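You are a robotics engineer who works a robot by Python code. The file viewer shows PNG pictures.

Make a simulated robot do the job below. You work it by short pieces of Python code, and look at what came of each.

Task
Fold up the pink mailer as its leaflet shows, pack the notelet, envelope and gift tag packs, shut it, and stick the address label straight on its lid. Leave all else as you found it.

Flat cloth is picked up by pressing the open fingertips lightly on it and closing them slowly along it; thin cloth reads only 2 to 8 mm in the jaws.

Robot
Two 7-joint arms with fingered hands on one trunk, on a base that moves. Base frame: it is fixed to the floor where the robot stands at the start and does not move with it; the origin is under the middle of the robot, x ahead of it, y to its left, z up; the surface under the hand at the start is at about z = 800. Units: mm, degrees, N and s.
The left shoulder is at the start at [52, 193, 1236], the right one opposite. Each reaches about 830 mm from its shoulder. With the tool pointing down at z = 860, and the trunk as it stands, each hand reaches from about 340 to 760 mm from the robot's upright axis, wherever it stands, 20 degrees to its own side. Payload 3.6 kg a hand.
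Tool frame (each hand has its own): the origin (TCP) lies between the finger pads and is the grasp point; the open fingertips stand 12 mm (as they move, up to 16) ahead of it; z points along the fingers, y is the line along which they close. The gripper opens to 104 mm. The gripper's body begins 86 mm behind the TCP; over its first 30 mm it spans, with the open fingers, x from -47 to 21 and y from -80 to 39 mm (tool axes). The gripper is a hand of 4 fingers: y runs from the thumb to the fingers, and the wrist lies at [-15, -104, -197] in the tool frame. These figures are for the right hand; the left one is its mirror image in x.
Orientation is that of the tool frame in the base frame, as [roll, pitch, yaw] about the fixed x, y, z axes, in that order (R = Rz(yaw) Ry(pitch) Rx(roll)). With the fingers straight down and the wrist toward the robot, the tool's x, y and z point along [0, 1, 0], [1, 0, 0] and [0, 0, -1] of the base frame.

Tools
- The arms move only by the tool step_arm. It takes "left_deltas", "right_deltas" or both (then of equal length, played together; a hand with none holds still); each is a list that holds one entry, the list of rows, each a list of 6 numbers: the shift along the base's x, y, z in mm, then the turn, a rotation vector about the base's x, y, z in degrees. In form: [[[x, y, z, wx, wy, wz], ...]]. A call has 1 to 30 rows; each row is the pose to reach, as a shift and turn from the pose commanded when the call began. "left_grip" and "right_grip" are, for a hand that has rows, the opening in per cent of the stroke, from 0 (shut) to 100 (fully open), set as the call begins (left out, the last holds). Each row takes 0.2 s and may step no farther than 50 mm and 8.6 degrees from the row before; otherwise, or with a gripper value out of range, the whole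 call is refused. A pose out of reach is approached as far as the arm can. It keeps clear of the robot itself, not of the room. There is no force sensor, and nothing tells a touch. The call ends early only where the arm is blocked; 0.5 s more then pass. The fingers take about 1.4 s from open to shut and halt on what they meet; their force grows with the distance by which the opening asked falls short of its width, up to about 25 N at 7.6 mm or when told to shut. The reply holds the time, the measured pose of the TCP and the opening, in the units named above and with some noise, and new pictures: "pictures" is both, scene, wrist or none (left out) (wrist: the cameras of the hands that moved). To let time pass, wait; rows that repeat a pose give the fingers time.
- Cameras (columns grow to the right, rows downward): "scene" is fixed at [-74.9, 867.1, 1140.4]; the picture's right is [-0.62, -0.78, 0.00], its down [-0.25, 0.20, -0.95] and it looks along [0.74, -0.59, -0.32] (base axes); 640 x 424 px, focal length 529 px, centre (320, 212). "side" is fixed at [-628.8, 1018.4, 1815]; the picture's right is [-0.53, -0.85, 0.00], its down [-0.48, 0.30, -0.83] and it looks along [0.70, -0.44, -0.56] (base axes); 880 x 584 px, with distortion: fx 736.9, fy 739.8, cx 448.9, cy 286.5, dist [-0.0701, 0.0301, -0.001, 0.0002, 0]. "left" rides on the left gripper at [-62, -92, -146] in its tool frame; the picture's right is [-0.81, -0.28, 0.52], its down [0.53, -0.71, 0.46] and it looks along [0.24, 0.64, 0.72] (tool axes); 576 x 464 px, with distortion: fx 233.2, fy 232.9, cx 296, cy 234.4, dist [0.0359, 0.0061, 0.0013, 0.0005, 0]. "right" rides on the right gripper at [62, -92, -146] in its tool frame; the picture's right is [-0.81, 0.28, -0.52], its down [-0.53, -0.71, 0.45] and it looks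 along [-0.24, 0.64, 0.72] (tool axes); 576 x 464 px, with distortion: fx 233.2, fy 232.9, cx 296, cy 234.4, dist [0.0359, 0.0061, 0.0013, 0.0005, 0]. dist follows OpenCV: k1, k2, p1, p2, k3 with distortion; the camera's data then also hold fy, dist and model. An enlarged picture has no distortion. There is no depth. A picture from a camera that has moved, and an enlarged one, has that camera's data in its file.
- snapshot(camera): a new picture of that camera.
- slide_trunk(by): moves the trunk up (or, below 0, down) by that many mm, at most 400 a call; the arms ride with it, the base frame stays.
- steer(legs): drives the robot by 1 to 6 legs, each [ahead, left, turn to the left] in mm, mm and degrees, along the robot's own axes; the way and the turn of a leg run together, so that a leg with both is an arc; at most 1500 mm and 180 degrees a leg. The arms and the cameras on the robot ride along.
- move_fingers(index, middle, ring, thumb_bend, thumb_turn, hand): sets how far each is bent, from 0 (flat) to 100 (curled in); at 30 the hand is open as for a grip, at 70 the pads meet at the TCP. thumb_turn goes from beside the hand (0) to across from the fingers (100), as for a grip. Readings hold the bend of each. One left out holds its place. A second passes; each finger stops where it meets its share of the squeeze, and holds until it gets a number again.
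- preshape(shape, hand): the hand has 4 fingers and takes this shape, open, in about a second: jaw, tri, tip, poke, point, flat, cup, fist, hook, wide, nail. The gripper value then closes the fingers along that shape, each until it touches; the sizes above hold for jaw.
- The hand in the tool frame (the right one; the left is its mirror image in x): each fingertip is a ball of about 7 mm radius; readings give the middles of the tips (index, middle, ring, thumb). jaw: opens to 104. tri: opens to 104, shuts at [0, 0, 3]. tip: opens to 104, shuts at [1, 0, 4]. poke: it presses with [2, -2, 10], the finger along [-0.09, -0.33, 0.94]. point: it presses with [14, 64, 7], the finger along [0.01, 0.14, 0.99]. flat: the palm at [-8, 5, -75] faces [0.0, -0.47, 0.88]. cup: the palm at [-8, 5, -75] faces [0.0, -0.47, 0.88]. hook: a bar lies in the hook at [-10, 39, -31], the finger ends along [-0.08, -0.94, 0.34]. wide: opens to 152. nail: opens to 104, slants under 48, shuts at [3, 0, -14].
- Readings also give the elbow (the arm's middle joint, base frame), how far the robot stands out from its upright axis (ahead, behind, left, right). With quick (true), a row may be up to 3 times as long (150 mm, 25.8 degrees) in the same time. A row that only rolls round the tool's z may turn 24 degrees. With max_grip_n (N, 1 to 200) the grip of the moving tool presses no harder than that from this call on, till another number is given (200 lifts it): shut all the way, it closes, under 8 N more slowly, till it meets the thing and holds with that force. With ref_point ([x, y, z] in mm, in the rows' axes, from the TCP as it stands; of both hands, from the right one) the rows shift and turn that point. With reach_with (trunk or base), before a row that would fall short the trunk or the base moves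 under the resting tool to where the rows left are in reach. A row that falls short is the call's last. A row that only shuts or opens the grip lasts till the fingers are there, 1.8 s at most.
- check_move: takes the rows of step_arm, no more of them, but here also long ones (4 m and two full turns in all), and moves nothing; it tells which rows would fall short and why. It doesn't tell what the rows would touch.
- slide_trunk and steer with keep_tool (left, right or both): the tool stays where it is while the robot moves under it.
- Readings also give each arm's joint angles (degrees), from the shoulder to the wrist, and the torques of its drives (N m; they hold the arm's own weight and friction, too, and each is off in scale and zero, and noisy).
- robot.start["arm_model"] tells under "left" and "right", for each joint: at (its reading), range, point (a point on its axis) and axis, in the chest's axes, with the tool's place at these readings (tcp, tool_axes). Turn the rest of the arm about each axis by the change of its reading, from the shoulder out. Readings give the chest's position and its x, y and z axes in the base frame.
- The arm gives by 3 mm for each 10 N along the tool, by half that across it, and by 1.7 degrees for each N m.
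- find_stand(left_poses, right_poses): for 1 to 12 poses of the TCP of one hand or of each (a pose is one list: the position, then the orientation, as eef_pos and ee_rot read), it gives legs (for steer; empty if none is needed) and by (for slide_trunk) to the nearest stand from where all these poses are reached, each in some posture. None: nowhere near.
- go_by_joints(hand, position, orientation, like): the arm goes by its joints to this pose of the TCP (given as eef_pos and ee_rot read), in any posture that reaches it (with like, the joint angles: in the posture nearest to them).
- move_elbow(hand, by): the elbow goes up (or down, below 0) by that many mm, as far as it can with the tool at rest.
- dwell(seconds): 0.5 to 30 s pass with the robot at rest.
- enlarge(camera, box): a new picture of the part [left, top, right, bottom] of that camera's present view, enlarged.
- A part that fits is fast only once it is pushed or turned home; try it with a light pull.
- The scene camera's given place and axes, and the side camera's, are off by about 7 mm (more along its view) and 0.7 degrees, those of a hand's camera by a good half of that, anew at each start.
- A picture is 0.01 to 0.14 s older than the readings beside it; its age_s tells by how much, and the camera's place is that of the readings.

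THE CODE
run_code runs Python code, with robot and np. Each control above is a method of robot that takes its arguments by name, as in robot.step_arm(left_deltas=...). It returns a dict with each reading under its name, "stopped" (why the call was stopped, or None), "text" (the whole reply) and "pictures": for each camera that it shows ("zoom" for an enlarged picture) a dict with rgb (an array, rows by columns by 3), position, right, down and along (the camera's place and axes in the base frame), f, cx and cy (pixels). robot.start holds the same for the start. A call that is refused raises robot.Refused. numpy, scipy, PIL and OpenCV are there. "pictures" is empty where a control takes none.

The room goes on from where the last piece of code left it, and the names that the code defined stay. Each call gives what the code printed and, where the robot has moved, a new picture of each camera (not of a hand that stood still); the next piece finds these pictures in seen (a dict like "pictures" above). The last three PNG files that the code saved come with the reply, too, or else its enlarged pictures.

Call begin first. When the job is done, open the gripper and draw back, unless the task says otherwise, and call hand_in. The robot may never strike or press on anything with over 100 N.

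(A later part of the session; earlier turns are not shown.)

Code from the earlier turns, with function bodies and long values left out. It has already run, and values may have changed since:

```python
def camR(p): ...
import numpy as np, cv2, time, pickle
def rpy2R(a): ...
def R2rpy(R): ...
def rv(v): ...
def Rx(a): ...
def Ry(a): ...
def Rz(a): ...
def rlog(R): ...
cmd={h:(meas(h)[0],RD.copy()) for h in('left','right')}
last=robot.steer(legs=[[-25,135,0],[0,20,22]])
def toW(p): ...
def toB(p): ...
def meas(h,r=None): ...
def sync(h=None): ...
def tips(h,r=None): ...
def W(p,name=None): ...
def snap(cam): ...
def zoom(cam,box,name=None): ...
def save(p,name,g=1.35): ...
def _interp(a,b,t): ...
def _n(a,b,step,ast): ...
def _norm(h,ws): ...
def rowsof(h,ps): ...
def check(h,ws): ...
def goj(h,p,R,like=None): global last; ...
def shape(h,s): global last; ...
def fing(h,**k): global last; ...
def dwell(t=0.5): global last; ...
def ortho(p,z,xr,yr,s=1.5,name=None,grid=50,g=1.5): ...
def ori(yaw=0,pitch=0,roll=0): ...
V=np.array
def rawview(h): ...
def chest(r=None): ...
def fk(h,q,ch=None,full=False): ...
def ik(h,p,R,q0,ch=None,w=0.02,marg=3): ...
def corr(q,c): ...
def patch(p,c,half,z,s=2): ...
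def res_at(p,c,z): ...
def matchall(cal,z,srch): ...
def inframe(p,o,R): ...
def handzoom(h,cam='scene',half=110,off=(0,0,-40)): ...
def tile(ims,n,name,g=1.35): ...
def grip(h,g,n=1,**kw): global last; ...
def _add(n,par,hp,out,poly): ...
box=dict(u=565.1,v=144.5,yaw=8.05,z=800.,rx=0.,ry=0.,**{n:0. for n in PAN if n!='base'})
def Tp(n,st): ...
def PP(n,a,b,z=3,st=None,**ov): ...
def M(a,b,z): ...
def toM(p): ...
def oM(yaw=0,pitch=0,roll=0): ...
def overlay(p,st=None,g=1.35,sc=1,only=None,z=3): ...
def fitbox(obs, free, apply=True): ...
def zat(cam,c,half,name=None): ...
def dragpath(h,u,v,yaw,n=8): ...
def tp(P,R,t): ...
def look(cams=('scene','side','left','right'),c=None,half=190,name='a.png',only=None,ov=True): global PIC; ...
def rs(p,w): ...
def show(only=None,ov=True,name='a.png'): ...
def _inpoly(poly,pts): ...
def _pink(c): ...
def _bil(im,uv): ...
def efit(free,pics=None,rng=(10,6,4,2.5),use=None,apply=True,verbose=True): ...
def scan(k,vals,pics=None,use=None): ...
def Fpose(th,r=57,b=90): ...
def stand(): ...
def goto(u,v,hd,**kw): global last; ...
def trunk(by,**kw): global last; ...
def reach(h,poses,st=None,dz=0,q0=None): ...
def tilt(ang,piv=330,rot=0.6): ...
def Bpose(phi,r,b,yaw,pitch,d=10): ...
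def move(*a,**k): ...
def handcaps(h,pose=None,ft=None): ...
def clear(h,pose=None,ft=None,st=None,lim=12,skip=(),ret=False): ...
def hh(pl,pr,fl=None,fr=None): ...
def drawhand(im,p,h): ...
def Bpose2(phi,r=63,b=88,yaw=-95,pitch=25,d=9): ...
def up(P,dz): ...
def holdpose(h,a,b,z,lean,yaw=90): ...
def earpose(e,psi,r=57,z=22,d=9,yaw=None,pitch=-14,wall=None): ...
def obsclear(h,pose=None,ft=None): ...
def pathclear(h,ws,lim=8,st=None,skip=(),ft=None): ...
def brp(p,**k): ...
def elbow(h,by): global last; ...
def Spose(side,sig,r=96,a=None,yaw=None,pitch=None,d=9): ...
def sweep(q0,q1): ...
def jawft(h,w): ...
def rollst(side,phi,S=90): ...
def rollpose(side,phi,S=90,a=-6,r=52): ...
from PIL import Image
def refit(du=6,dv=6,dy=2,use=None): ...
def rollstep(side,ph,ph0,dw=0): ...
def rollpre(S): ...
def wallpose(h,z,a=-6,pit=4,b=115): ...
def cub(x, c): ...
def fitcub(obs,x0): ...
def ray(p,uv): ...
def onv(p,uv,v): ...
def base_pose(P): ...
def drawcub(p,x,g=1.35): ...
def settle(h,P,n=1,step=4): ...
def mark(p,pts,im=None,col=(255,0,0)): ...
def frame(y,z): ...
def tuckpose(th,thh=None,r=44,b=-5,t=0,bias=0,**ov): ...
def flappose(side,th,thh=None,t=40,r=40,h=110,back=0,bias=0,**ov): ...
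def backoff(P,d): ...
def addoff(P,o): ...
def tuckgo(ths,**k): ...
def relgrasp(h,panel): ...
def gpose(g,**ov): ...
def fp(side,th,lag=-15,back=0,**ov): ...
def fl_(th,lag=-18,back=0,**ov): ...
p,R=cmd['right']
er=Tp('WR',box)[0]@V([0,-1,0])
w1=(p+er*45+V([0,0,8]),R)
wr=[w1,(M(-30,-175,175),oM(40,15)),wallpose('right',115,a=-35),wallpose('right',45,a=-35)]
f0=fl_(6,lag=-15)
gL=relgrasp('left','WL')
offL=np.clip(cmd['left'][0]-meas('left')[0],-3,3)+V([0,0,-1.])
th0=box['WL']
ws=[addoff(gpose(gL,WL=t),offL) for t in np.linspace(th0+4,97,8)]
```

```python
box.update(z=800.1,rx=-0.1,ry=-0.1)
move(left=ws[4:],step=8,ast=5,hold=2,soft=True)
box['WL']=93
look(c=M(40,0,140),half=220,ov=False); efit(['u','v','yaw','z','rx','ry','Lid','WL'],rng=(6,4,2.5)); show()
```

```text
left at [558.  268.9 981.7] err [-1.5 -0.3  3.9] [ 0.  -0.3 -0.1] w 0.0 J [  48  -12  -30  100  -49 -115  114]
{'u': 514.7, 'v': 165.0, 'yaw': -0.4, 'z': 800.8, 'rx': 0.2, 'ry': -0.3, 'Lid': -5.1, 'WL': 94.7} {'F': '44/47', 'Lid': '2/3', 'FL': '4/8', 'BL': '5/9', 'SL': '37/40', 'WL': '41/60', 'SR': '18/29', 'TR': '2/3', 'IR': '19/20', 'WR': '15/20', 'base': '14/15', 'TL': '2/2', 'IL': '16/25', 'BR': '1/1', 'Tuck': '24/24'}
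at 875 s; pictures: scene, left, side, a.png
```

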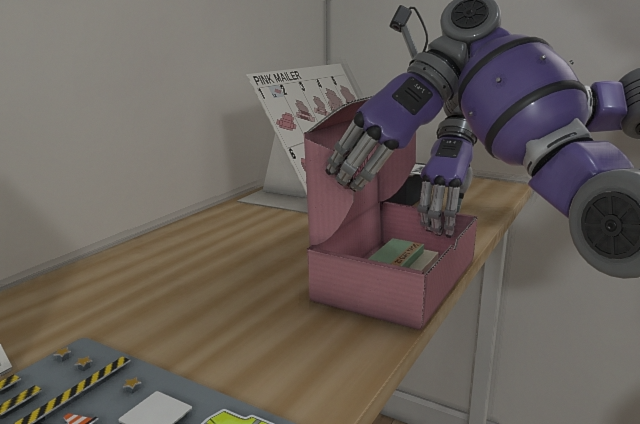

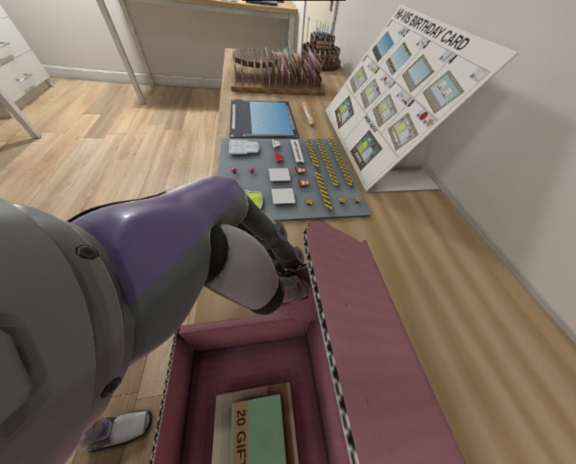

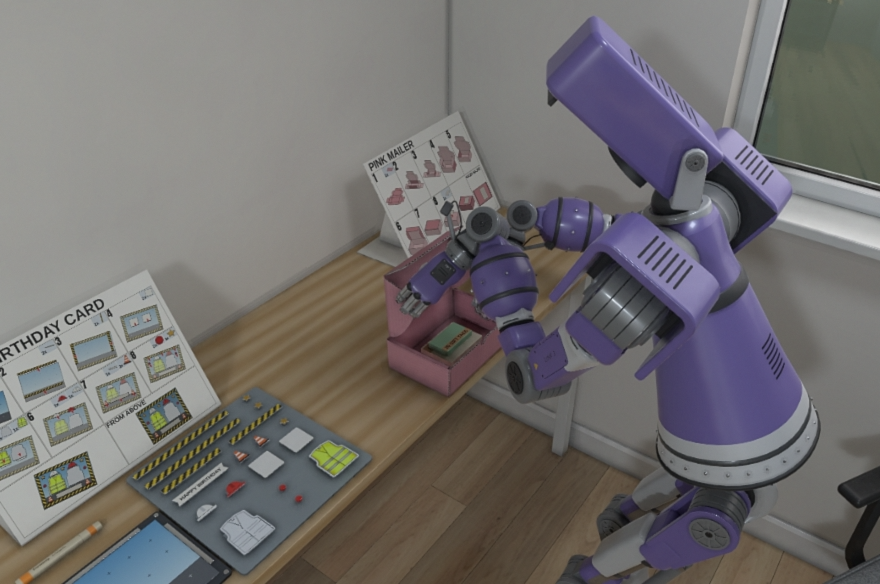

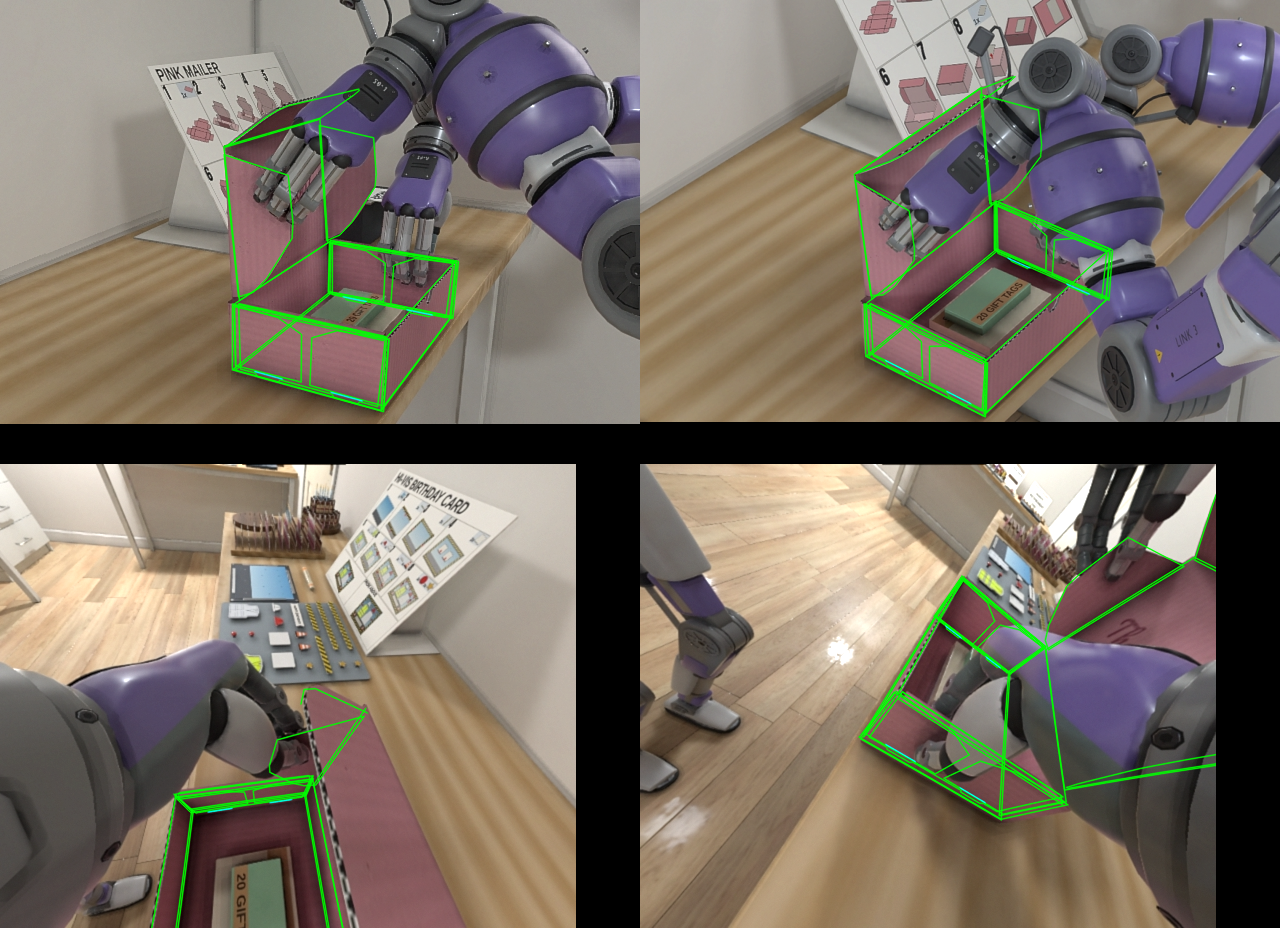

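```python
box.update(z=800.1,rx=-0.1,ry=-0.1,u=514.5,v=166.5,yaw=0,Lid=-6.1)
move(left=[addoff(gpose(gL,WL=t),offL+V([0,0,1.5])) for t in (86,75,64)],step=8,ast=6)
d=V([25,0,0.])
move(left=[addoff(cmd['left'],d)],right=[addoff(cmd['right'],d+V([0,0,1.]))],step=6)
box.update(u=539.5,v=165,WL=59,Lid=-6)
grip('left',36,2,max_grip_n=200)
grip('right',40,1,max_grip_n=200)
look(c=M(40,0,140),half=220,ov=False); efit(['u','v','yaw','Lid','WL','WR'],rng=(6,4,2.5)); show()
def probe(side,th,r=36,h=120,gap=0,yaw=76,pit=58,bias=0,**ov):
    s=1 if side=='L' else -1;k='W'+side
    P=PP(k,146.5+h-bias,s*(106+r),-7-gap,**{k:th},**ov)
    return tp(P,oM(-s*yaw,pit),[-s*5,6.5,4])
for th,L in [(50,-6),(60,-6),(95,-6),(95,30),(95,59)]:
    print(th,L,clear('right',probe('R',th,Lid=L),jawft('right',0),st=dict(box,WR=max(th,60),Lid=L),lim=14),obsclear('right',probe('R',th,Lid=L),jawft('right',0)))
reach('right',[probe('R',th,Lid=L) for th,L in [(50,-6),(95,-6),(95,30),(95,59)]],q0=[30,35,0,100,100,-80,-80])
reach('left',[probe('L',th,Lid=L) for th,L in [(50,-6),(95,-6),(95,30),(95,59)]],q0=[30,35,0,100,100,-80,-80])
```

```text
left at [564.5 296.1 981.2] err [0.1 0.8 2.6] [-0.1  0.2  0. ] w 0.0 J [  44    7  -25  118  -15 -103   96]
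left at [589.8 296.4 981.7] err [0.4 1.2 3.1] [-0.1  0.2  0.1] w 0.0 J [  50   12  -29  113   -9 -101  103]
right at [502.8  51.8 847.6] err [-1.3 -0.3  0.1] [ 0.1 -0.2  0.3] w 4.3 J [ 56  35 -38  83  84 -78 -68]
left grip 36 w 37.7 [55.0, 56.0, 56.0, 55.0, 100.0] [[-5.7, 25.7, 4.4], [11.1, 25.3, 4.4], [27.6, 25.5, 0.1], [0.3, -27.0, 3.6]]
right grip 40 w 38.0 [54.0, 54.0, 54.0, 56.0, 100.0] [[5.8, 27.8, 4.1], [-11.1, 28.8, 3.8], [-27.3, 28.6, 0.6], [0.6, -28.0, 4.2]]
{'u': 538.9, 'v': 165.6, 'yaw': 0.0, 'Lid': -7.0, 'WL': 59.0, 'WR': 69.4} {'F': '34/34', 'B': '3/3', 'FL': '6/10', 'BL': '7/11', 'SL': '37/38', 'TL': '4/4', 'WL': '35/49', 'SR': '23/33', 'TR': '2/3', 'IR': '11/11', 'WR': '11/17', 'IL': '7/7', 'base': '15/16', 'Lid': '0/1', 'Tuck': '19/22'}
50 -6 WR-i3:5 disp-wrist:92 label-wrist:84
60 -6 WR-i3:-1 WR-t3:9 WR-i2:9 WR-m3:11 WR-m2:14 disp-wrist:94 label-wrist:85
95 -6 WR-i3:0 WR-m3:2 WR-r3:7 WR-m2:8 WR-t3:8 Lid-r3:9 WR-i2:13 disp-wrist:99 label-wrist:88
95 30 WR-i3:0 WR-m3:2 WR-m2:6 WR-r3:7 WR-t3:9 Lid-r3:10 WR-i2:12 Lid-m2:13 Lid-m3:13 disp-wrist:108 label-wrist:84
95 59 WR-i3:0 WR-m3:3 WR-m2:6 WR-r3:8 WR-t3:9 WR-i2:10 Lid-m2:12 Lid-m3:12 TR-t3:13 disp-flange:106 label-wrist:79
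right tcp [612.8  22.5 990.4] err 0.0 [ 64  20   1  43 109 -91 -92] elbow [ 298.5 -115.3 1043.4] wrist [ 573.6 -197.2 1006.4]
right tcp [598.4  46.8 992.1] err 0.0 [ 58  19   1  55 109 -87 -87] elbow [ 277.4 -107.9 1018.4] wrist [ 559.2 -172.9 1008.1]
right tcp [529.9  46.7 955.8] err 0.0 [ 41  20   5  73 111 -86 -85] elbow [ 207.6 -112.9  973.4] wrist [ 490.7 -173.   971.8]
right tcp [498.8  46.6 901.2] err 0.0 [ 36  18   6  70 111 -88 -93] elbow [ 181.  -107.8  960.2] wrist [ 459.7 -173.1  917.1]
left tcp [612.6 309.5 989.9] err 0.0 [ 60  17  -1  51 109 -86 -89] elbow [ 290.1  471.5 1026. ] wrist [ 573.2  529.1 1005.9]
left tcp [598.3 285.1 991.7] err 0.0 [ 55  16  -1  61 108 -82 -85] elbow [ 272.3  463.7 1006.6] wrist [ 558.9  504.8 1007.7]
left tcp [529.7 285.  955.4] err 0.0 [ 40  17   2  77 109 -81 -84] elbow [203.1 469.2 965. ] wrist [490.4 504.7 971.4]
left tcp [498.7 284.9 900.8] err 0.0 [ 34  16   3  74 110 -83 -92] elbow [174.9 463.9 952.3] wrist [459.3 504.6 916.8]
at 882 s; pictures: scene, right, left, side, a.png
```

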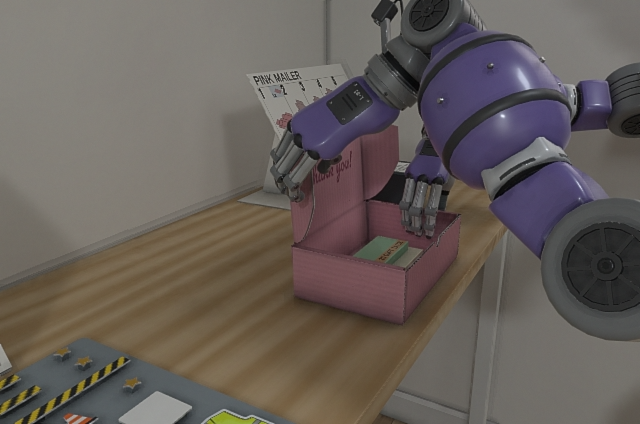

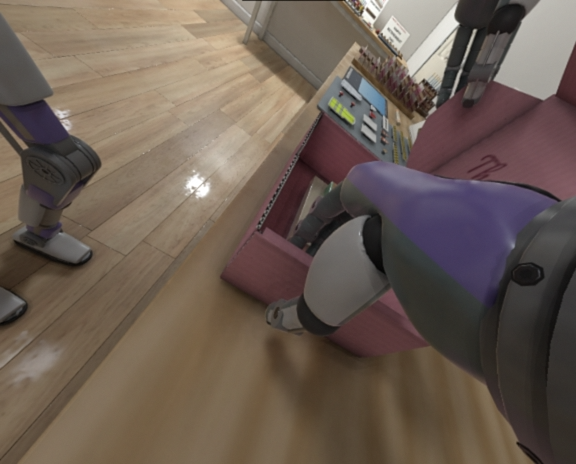

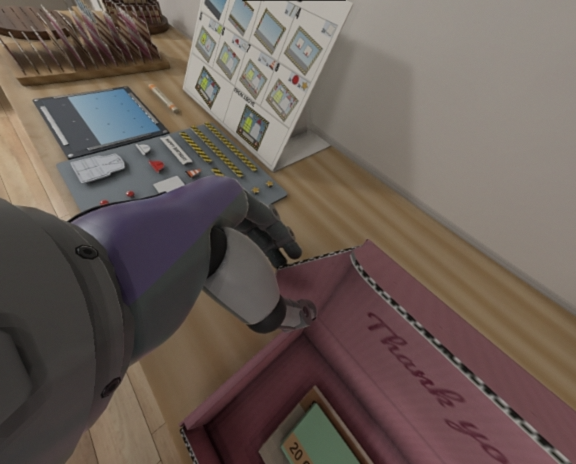

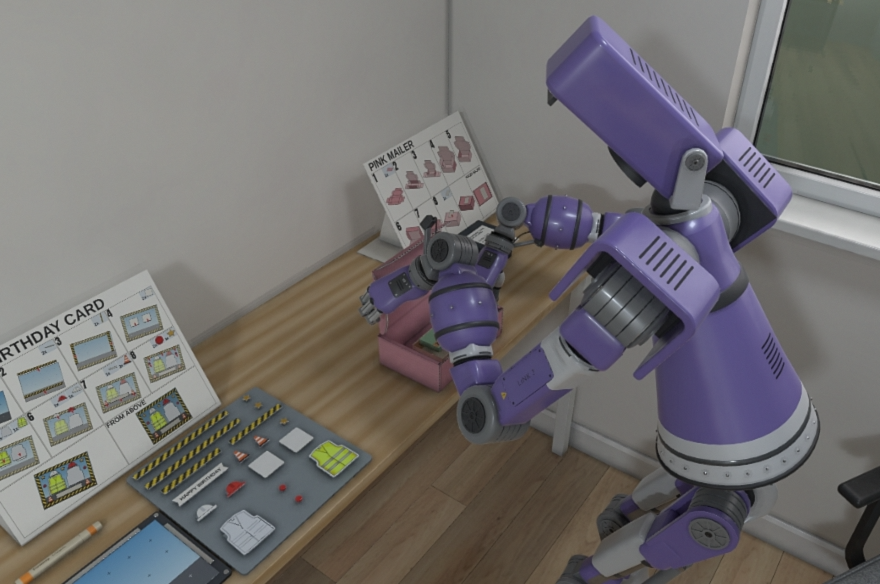

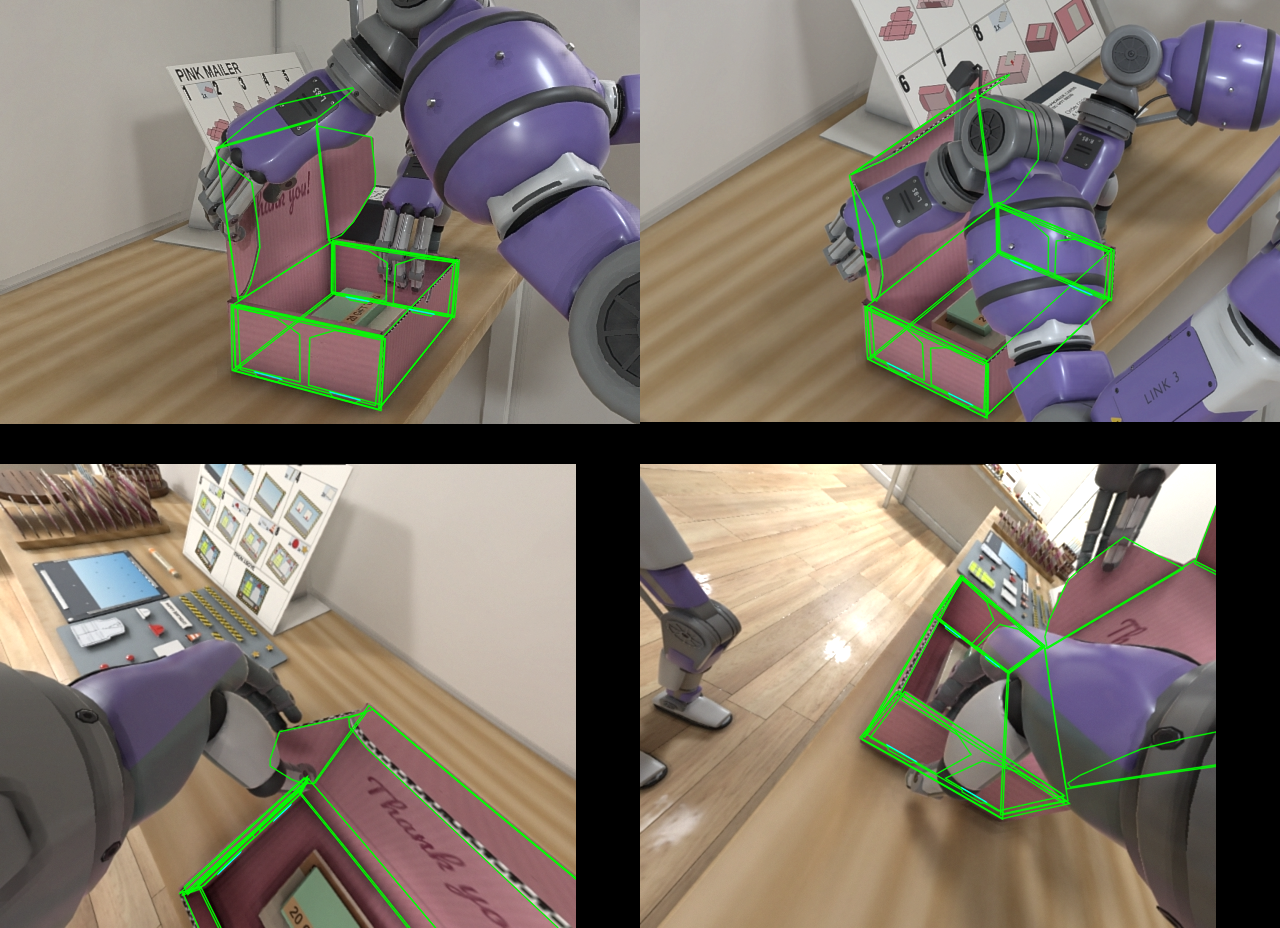

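```python
box['WR']=61
p,R=cmd['left']; el=Tp('WL',box)[0]@V([0,1,0])
wl=[(p+el*48+V([0,0,6]),R),(M(-25,225,200),oM(-30,35)),(M(-35,245,190),oM(-65,45))]
wr=[wallpose('right',115,a=-35),(M(-35,-200,170),oM(80,30)),(M(-35,-215,190),oM(70,45))]
print(pathclear('left',wl,14),check('left',wl)); print(pathclear('right',wr,14),check('right',wr))
```

```text
('', {'disp': 413, 'label': 430}) every row is in reach
left fingertips at the last pose, as now bent (base frame): [[322.0, 552.0, 1006.0], [333.0, 565.0, 1005.0], [342.0, 578.0, 1009.0], [298.0, 582.0, 969.0]]
('', {'disp': 148, 'label': 136}) every row is in reach
right fingertips at the last pose, as now bent (base frame): [[478.0, 167.0, 1008.0], [495.0, 168.0, 1008.0], [511.0, 167.0, 1011.0], [486.0, 128.0, 968.0]]
at 882 s; pictures: scene, side
```

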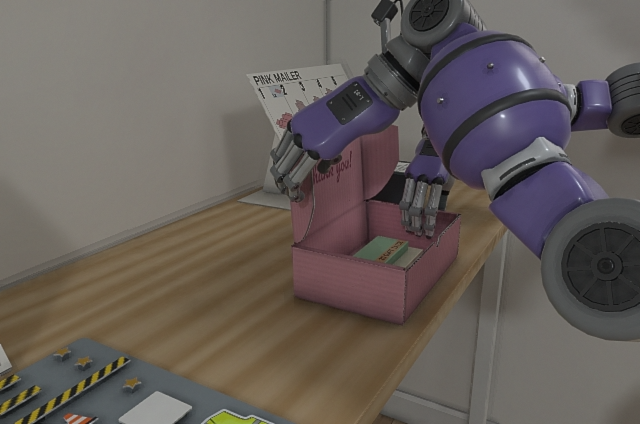

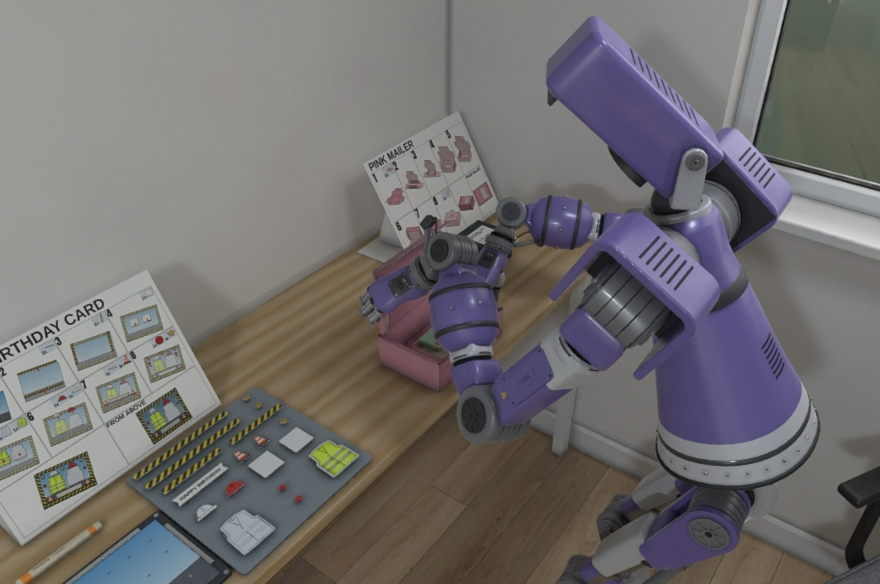

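```python
move(left=wl[:1],right=wr[:1],step=15)
move(left=wl[1:],right=wr[1:],step=25)
goto(70,166,0)
grip('left',0,1); grip('right',0,1)
look(c=M(40,0,140),half=220,ov=False); efit(['u','v','yaw','Lid','WL','WR','Tuck'],rng=(6,4,2.5)); efit(['u','v','yaw','B','Lid','WL','WR','Tuck'],rng=(3,2.5)); show()
print(toW(last['left_elbow']),toW(last['right_elbow']))
```

```text
left at [549.6 319.3 992.3] err [ 0.9 -0.6  1.9] [-0.2  0.1  0.2] w 37.7 J [  44   15  -26  124   -8 -106  101]
right at [504.6  48.9 918.7] err [ 0.6 -1.4  0.2] [ 0.1 -0.3 -0. ] w 38.0 J [ 60  38 -35  91  86 -83 -59]
left at [505.4 411.2 990.8] err [1.6 0.6 0.8] [ 0.   0.2 -0.2] w 37.7 J [ 74  74 -77  93   0  46  66]
right at [503.4 -49.9 990.1] err [-0.6 -0.4  0.1] [-0.1 -0.2  0.3] w 38.0 J [ 35  45  -1  86 123 -74 -78]
stand [ 67.4 165.4   0. ] None []
left grip 0 w 0.1 [70.0, 71.0, 71.0, 70.0, 100.0] [[-7.5, 3.7, 4.5], [11.0, 3.2, 4.1], [27.6, 3.6, 0.6], [-0.4, -7.5, 3.7]]
right grip 0 w 0.0 [70.0, 71.0, 71.0, 70.0, 100.0] [[6.3, 6.6, 3.7], [-11.8, 2.1, 3.7], [-27.1, 3.3, 0.3], [-0.6, -2.1, 2.3]]
{'u': 539.0, 'v': 165.5, 'yaw': -0.2, 'Lid': -6.3, 'WL': 58.9, 'WR': 62.5, 'Tuck': 58.3} {'F': '27/28', 'FL': '7/9', 'BL': '2/13', 'SL': '41/52', 'SR': '28/32', 'base': '8/9', 'Lid': '3/4', 'TL': '5/6', 'WL': '48/66', 'TR': '3/4', 'IR': '23/25', 'WR': '46/58', 'B': '3/4', 'Tuck': '63/70', 'IL': '7/9', 'FR': '2/4', 'BR': '3/4'}
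{'u': 538.9, 'v': 165.4, 'yaw': -0.2, 'B': 88.6, 'Lid': -6.0, 'WL': 59.0, 'WR': 63.1, 'Tuck': 58.2} {'F': '29/30', 'FL': '7/10', 'BL': '3/14', 'SL': '42/51', 'SR': '29/34', 'IR': '22/24', 'base': '8/8', 'Lid': '2/3', 'TL': '5/6', 'WL': '49/65', 'TR': '3/4', 'WR': '44/54', 'B': '3/4', 'Tuck': '60/67', 'IL': '8/9', 'FR': '2/4', 'BR': '2/3'}
[ 215.1  648.5 1174.2] [ 201.2 -248.1 1027.7]
at 893 s; pictures: scene, right, left, side, a.png
```

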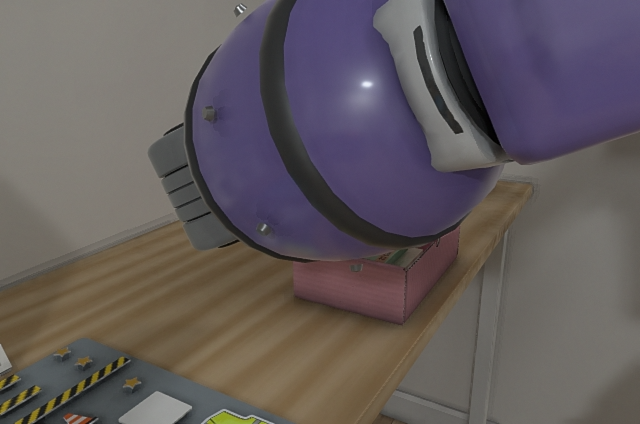

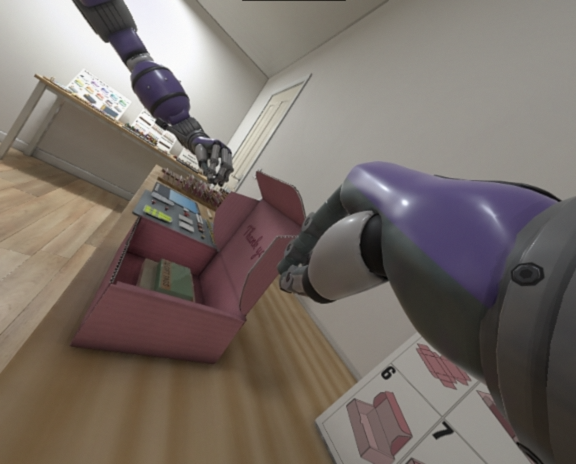

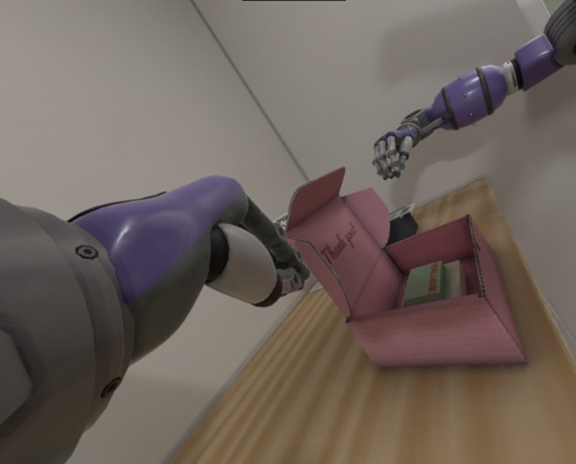

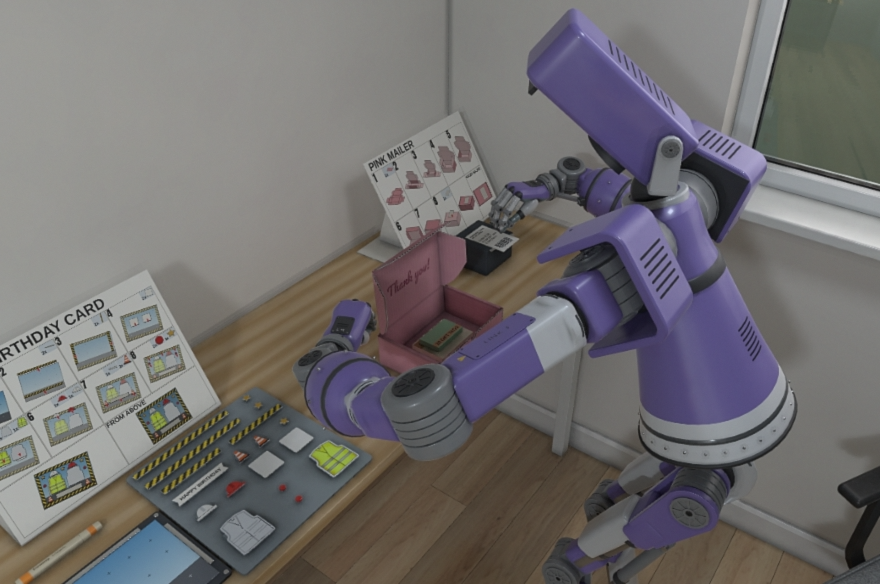

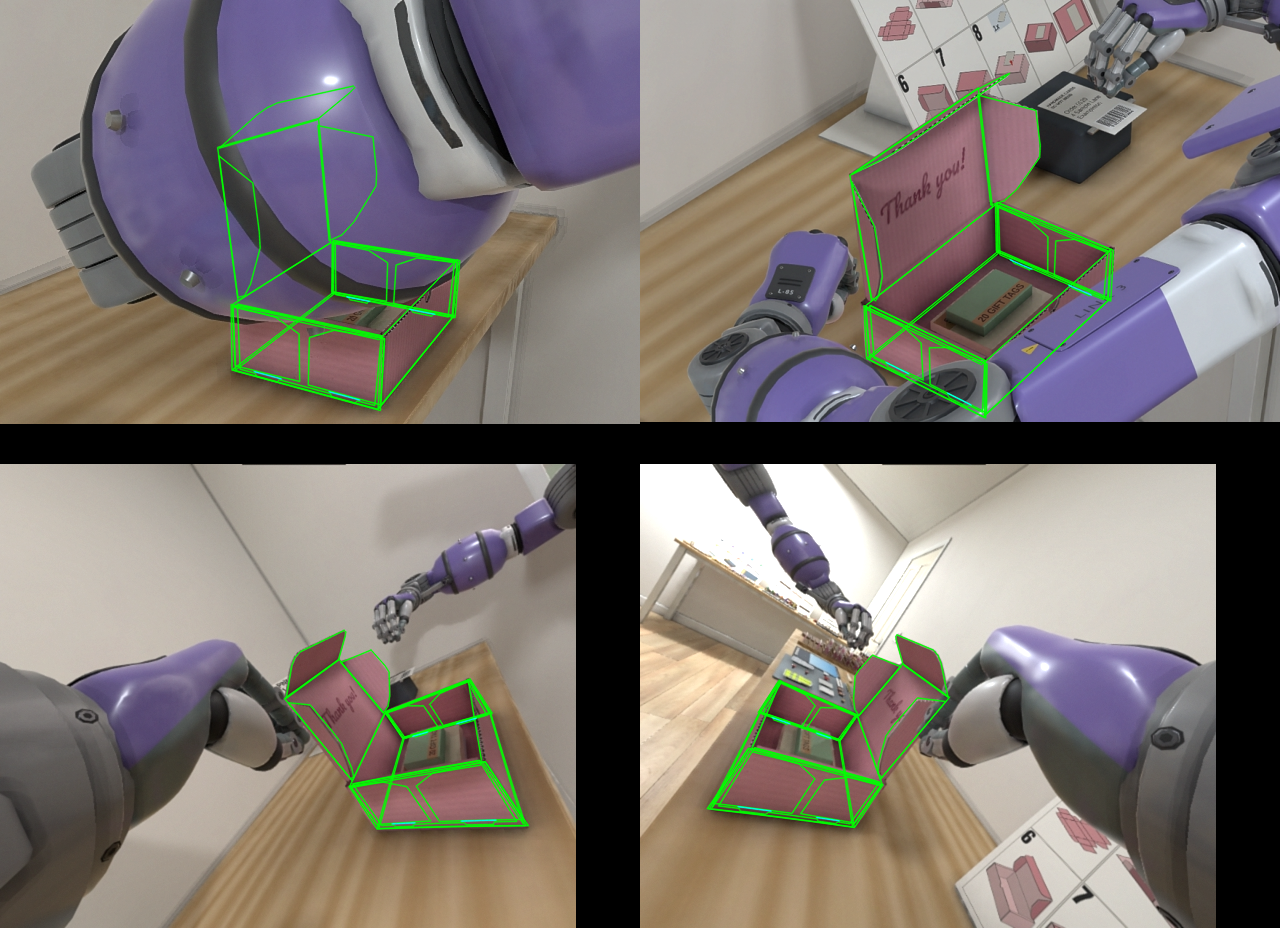

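```python
elbow('left',-160); print(toW(last['left_elbow']),last['left_joint angles'])
def ovz(cam,c,half,z=3):
    p=zat(cam,c,half); return p, overlay(p,z=z)
ims=[]
for cam,c in (('left',M(76,115,60)),('right',M(76,-115,60)),('scene',M(76,115,60))):
    p,im=ovz(cam,c,45); ims.append(np.clip(p['rgb'][:420,:576]*1.5,0,255).astype(np.uint8)); ims.append(np.asarray(im)[:420,:576])
Image.fromarray(np.vstack([np.hstack(ims[0::2]),np.hstack(ims[1::2])])).save('a.png')
```

```text
left elbow [ 184.3  572.1 1018.8] [ 30  43   2  93 -60  67 107] None
[ 184.3  572.1 1018.8] [29.7, 43.4, 1.7, 92.6, -60.5, 67.0, 106.6]
at 895 s; pictures: scene, side, a.png
```

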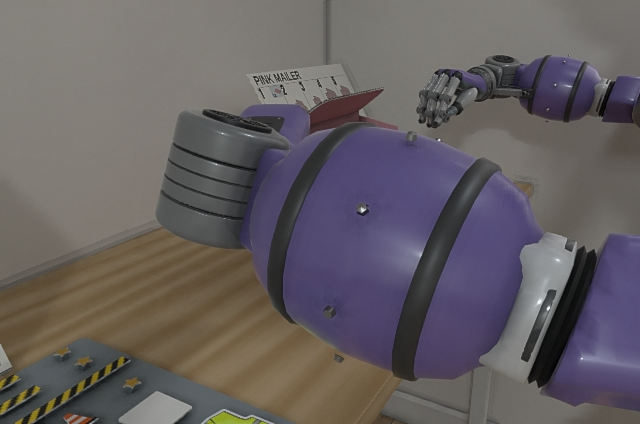

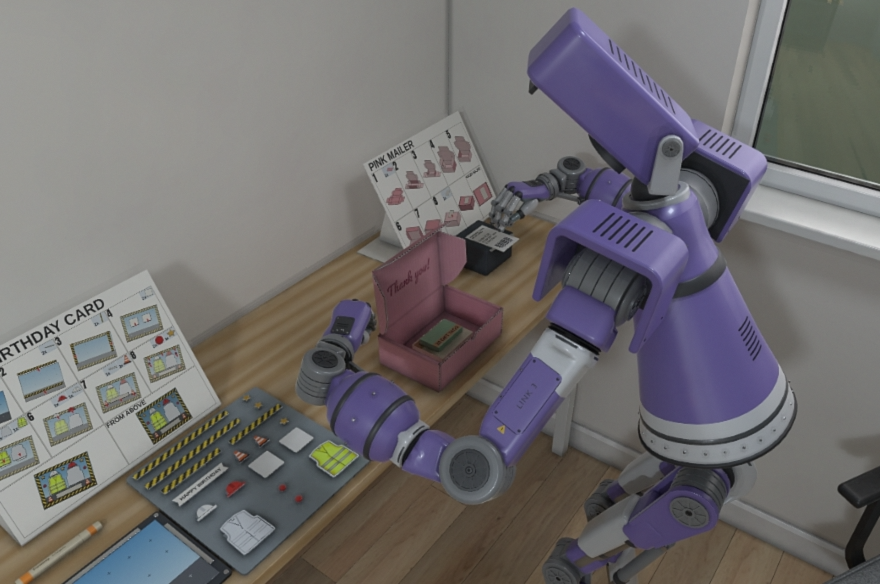

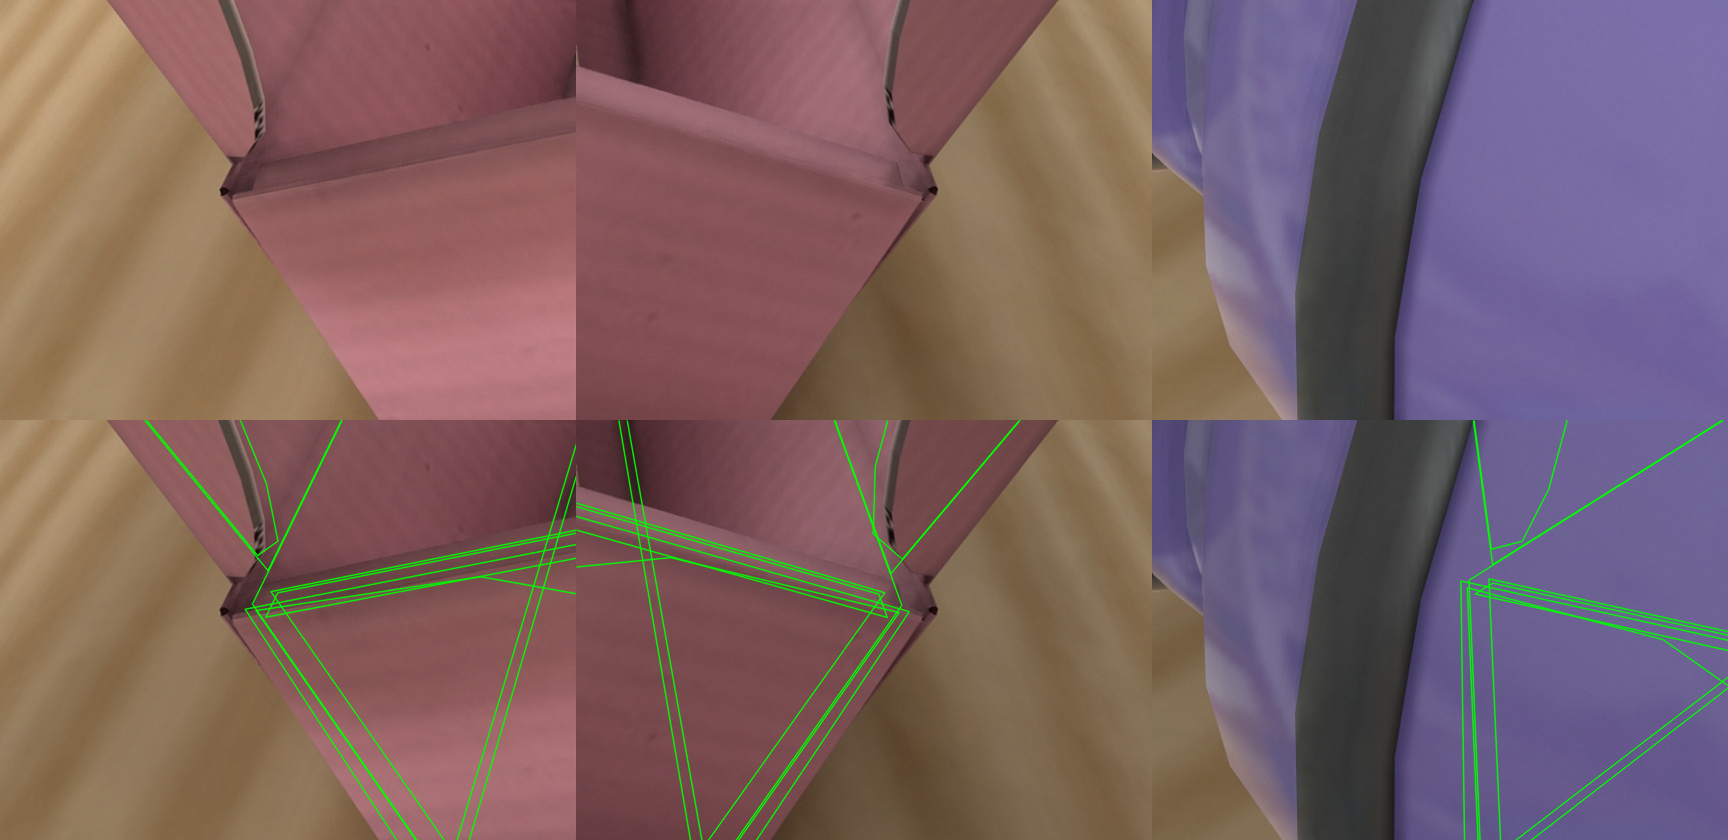

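```python
box.update(B=87,Lid=-4)
efit(['u','v','yaw','Lid','WL','WR','Tuck'],rng=(3,2.5))
pl=[probe('L',55,gap=30),probe('L',55,gap=6)]; pr=[probe('R',55,gap=30),probe('R',55,gap=6)]
print(pathclear('left',pl,12),check('left',pl+[probe('L',95),probe('L',95,Lid=30),probe('L',95,Lid=60)])); print(pathclear('right',pr,12),check('right',pr+[probe('R',95),probe('R',95,Lid=30),probe('R',95,Lid=60)]))
move(left=pl,right=pr,step=20)
ths=(62,70,78,86,94)
move(left=[probe('L',t) for t in ths],right=[probe('R',t) for t in ths],step=4,hold=1)
box.update(WL=90,WR=90)
look(c=M(40,0,140),half=220,ov=False); efit(['u','v','yaw','Lid','WL','WR'],rng=(6,4,2.5)); show()
print(toM(tips('left')).round(1),toM(tips('right')).round(1))
```

```text
{'u': 538.8, 'v': 165.7, 'yaw': -0.2, 'Lid': -3.2, 'WL': 59.5, 'WR': 62.3, 'Tuck': 57.5} {'F': '30/31', 'FL': '7/9', 'BL': '3/10', 'SL': '44/50', 'TL': '6/7', 'SR': '28/34', 'IR': '24/26', 'base': '8/9', 'B': '2/4', 'Lid': '4/4', 'WL': '60/70', 'TR': '2/3', 'WR': '38/65', 'Tuck': '58/66', 'BR': '0/4', 'IL': '10/10', 'FR': '3/5'}
('WL-i3:8', {'disp': 440, 'label': 460}) every row is in reach
left fingertips at the last pose, as now bent (base frame): [[354.0, 446.0, 903.0], [367.0, 458.0, 902.0], [380.0, 469.0, 905.0], [358.0, 455.0, 901.0]]
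('WR-i3:9', {'disp': 88, 'label': 82}) every row is in reach
right fingertips at the last pose, as now bent (base frame): [[438.0, 238.0, 906.0], [456.0, 237.0, 904.0], [474.0, 238.0, 907.0], [446.0, 234.0, 905.0]]
left at [617.8 312.1 988.6] err [ 3.4  0.  -1. ] [ 0.   0.2 -0.2] w 0.1 J [ 53  28 -10  63 -56  80  92]
right at [616.7  18.1 990.4] err [ 3.5 -1.2  0.3] [-0.2  0.1 -0.1] w 0.0 J [ 52  27  -9  65 122 -79 -86]
left at [599.9 286.9 992. ] err [0.9 1.3 0.7] [0.1 0.1 0.1] w 0.1 J [ 48  27  -9  72 -58  76  96]
right at [598.7  44.3 991.2] err [ 0.6 -1.6 -0.5] [-0.2  0.1  0. ] w 0.0 J [ 47  27 -10  74 122 -74 -84]
{'u': 535.1, 'v': 164.5, 'yaw': -0.1, 'Lid': -2.0, 'WL': 91.2, 'WR': 93.7} {'Lid': '1/2', 'Tuck': '46/64', 'SL': '17/18', 'WL': '47/68', 'WR': '47/69', 'base': '10/11', 'F': '28/28', 'FL': '3/5', 'BL': '2/4', 'TL': '1/1', 'IL': '20/20', 'BR': '5/6', 'SR': '2/5', 'IR': '27/29'}
[[ 59.3 116.4 192.5]
 [ 75.3 121.2 192.1]
 [ 91.9 126.9 194.7]
 [ 65.7 123.  191.7]] [[  57.8 -112.2  194.6]
 [  73.2 -118.8  190.8]
 [  90.7 -124.7  193.8]
 [  63.3 -118.1  192.4]]
at 900 s; pictures: scene, right, left, side, a.png
```

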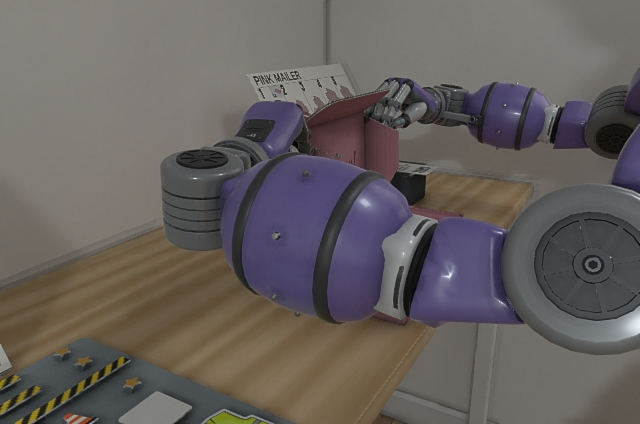

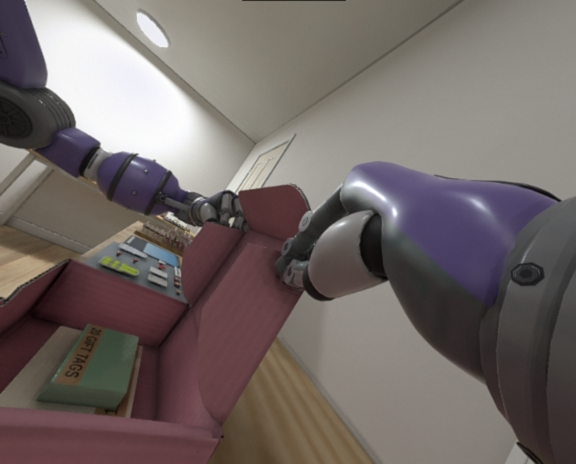

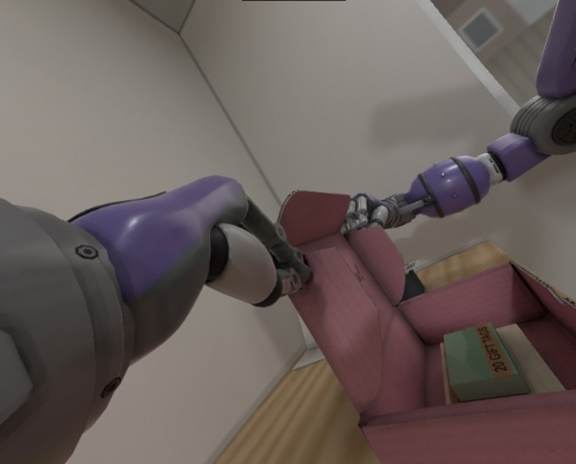

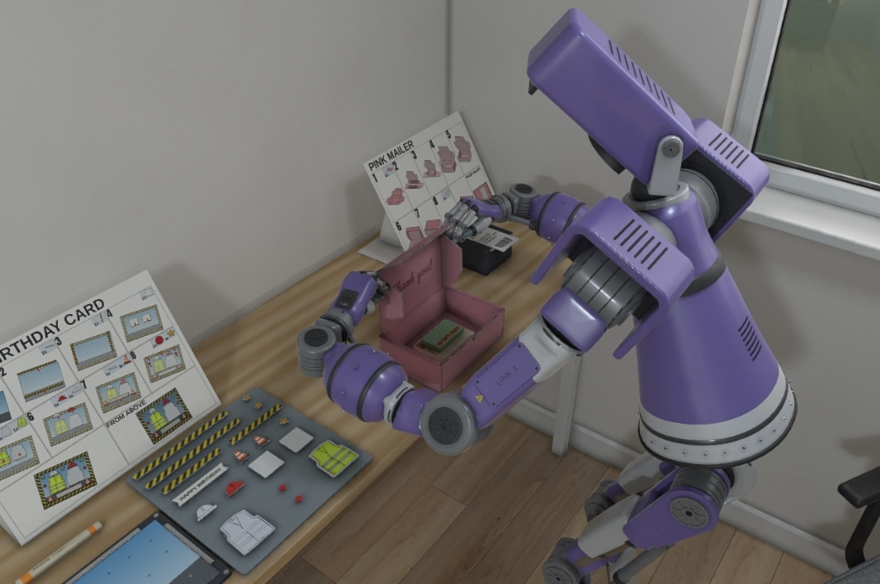

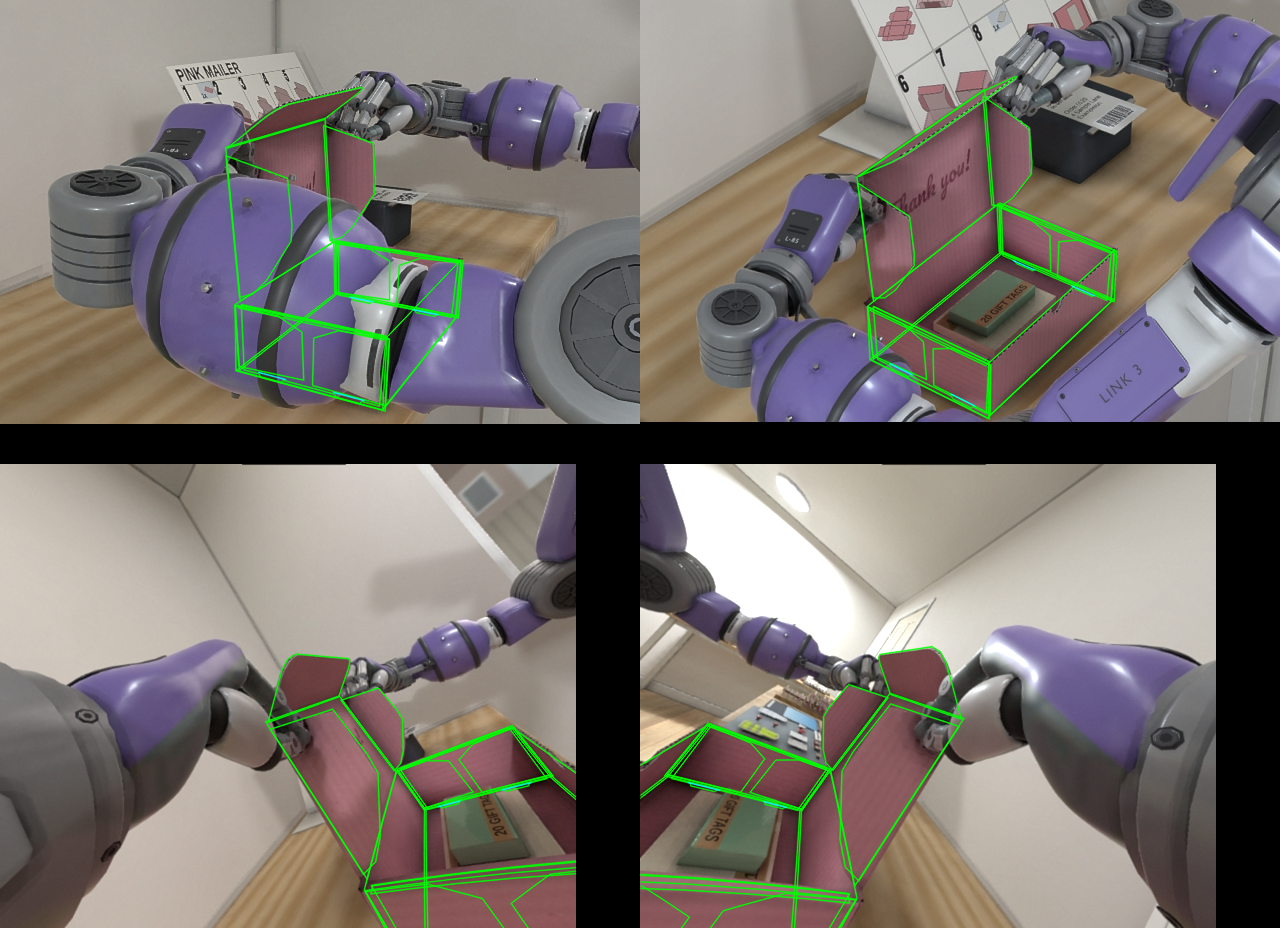

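```python
Rl,tl=Tp('Lid',box)
tipoff={'left':V([-5,6.5,4]),'right':V([5,6.5,4])}
ref={h:Rl.T@(cmd[h][0]+cmd[h][1]@tipoff[h]-tl) for h in ('left','right')}; Rh={h:cmd[h][1] for h in ref}; print(ref)
def lidpose(h,L,bias=1.5,inw=0,**ov):
    R,t=Tp('Lid',dict(box,Lid=L,**ov)); s=1 if h=='left' else -1
    return tp(t+R@(ref[h]-V([bias,s*inw,0])),Rh[h],tipoff[h])
Ls=(1,5,9,13,17)
move(left=[lidpose('left',L,inw=.7) for L in Ls],right=[lidpose('right',L) for L in Ls],step=8,hold=1)
box['Lid']=15
look(c=M(40,0,120),half=220,ov=False); efit(['u','v','yaw','ry','z','Lid','WL','WR'],rng=(8,6,4,2.5)); show()
Rl,tl=Tp('Lid',box); print([((tips(h)[0]-tl)@Rl-[146.5,0,0]).round(1) for h in ('left','right')])
```

```text
{'left': array([267.6, 113. ,  31.4]), 'right': array([ 267.6, -110.9,   31.8])}
left at [560.6 285.4 976. ] err [ 0.2  0.5 -0.8] [ 0.1  0.2 -0.1] w 0.1 J [ 39  29  -7  81 -57  74  96]
right at [560.8  43.9 977.9] err [ 1.3 -2.1  0.9] [-0.2  0.1 -0.1] w 0.0 J [ 38  28  -7  83 122 -72 -84]
{'u': 534.6, 'v': 164.0, 'yaw': -0.2, 'ry': -1.2, 'z': 801.0, 'Lid': 11.6, 'WL': 94.2, 'WR': 96.6} {'F': '33/33', 'WL': '21/27', 'SR': '7/9', 'WR': '22/35', 'B': '2/3', 'Tuck': '3/4', 'FL': '5/5', 'BL': '10/11', 'SL': '20/25', 'TL': '4/5', 'IL': '20/22', 'IR': '27/28', 'BR': '3/4', 'TR': '2/2', 'base': '1/1', 'FR': '1/2'}
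[array([111.1, 115.1,  41.2]), array([ 115.3, -112.5,   40.3])]
at 903 s; pictures: scene, right, left, side, a.png
```

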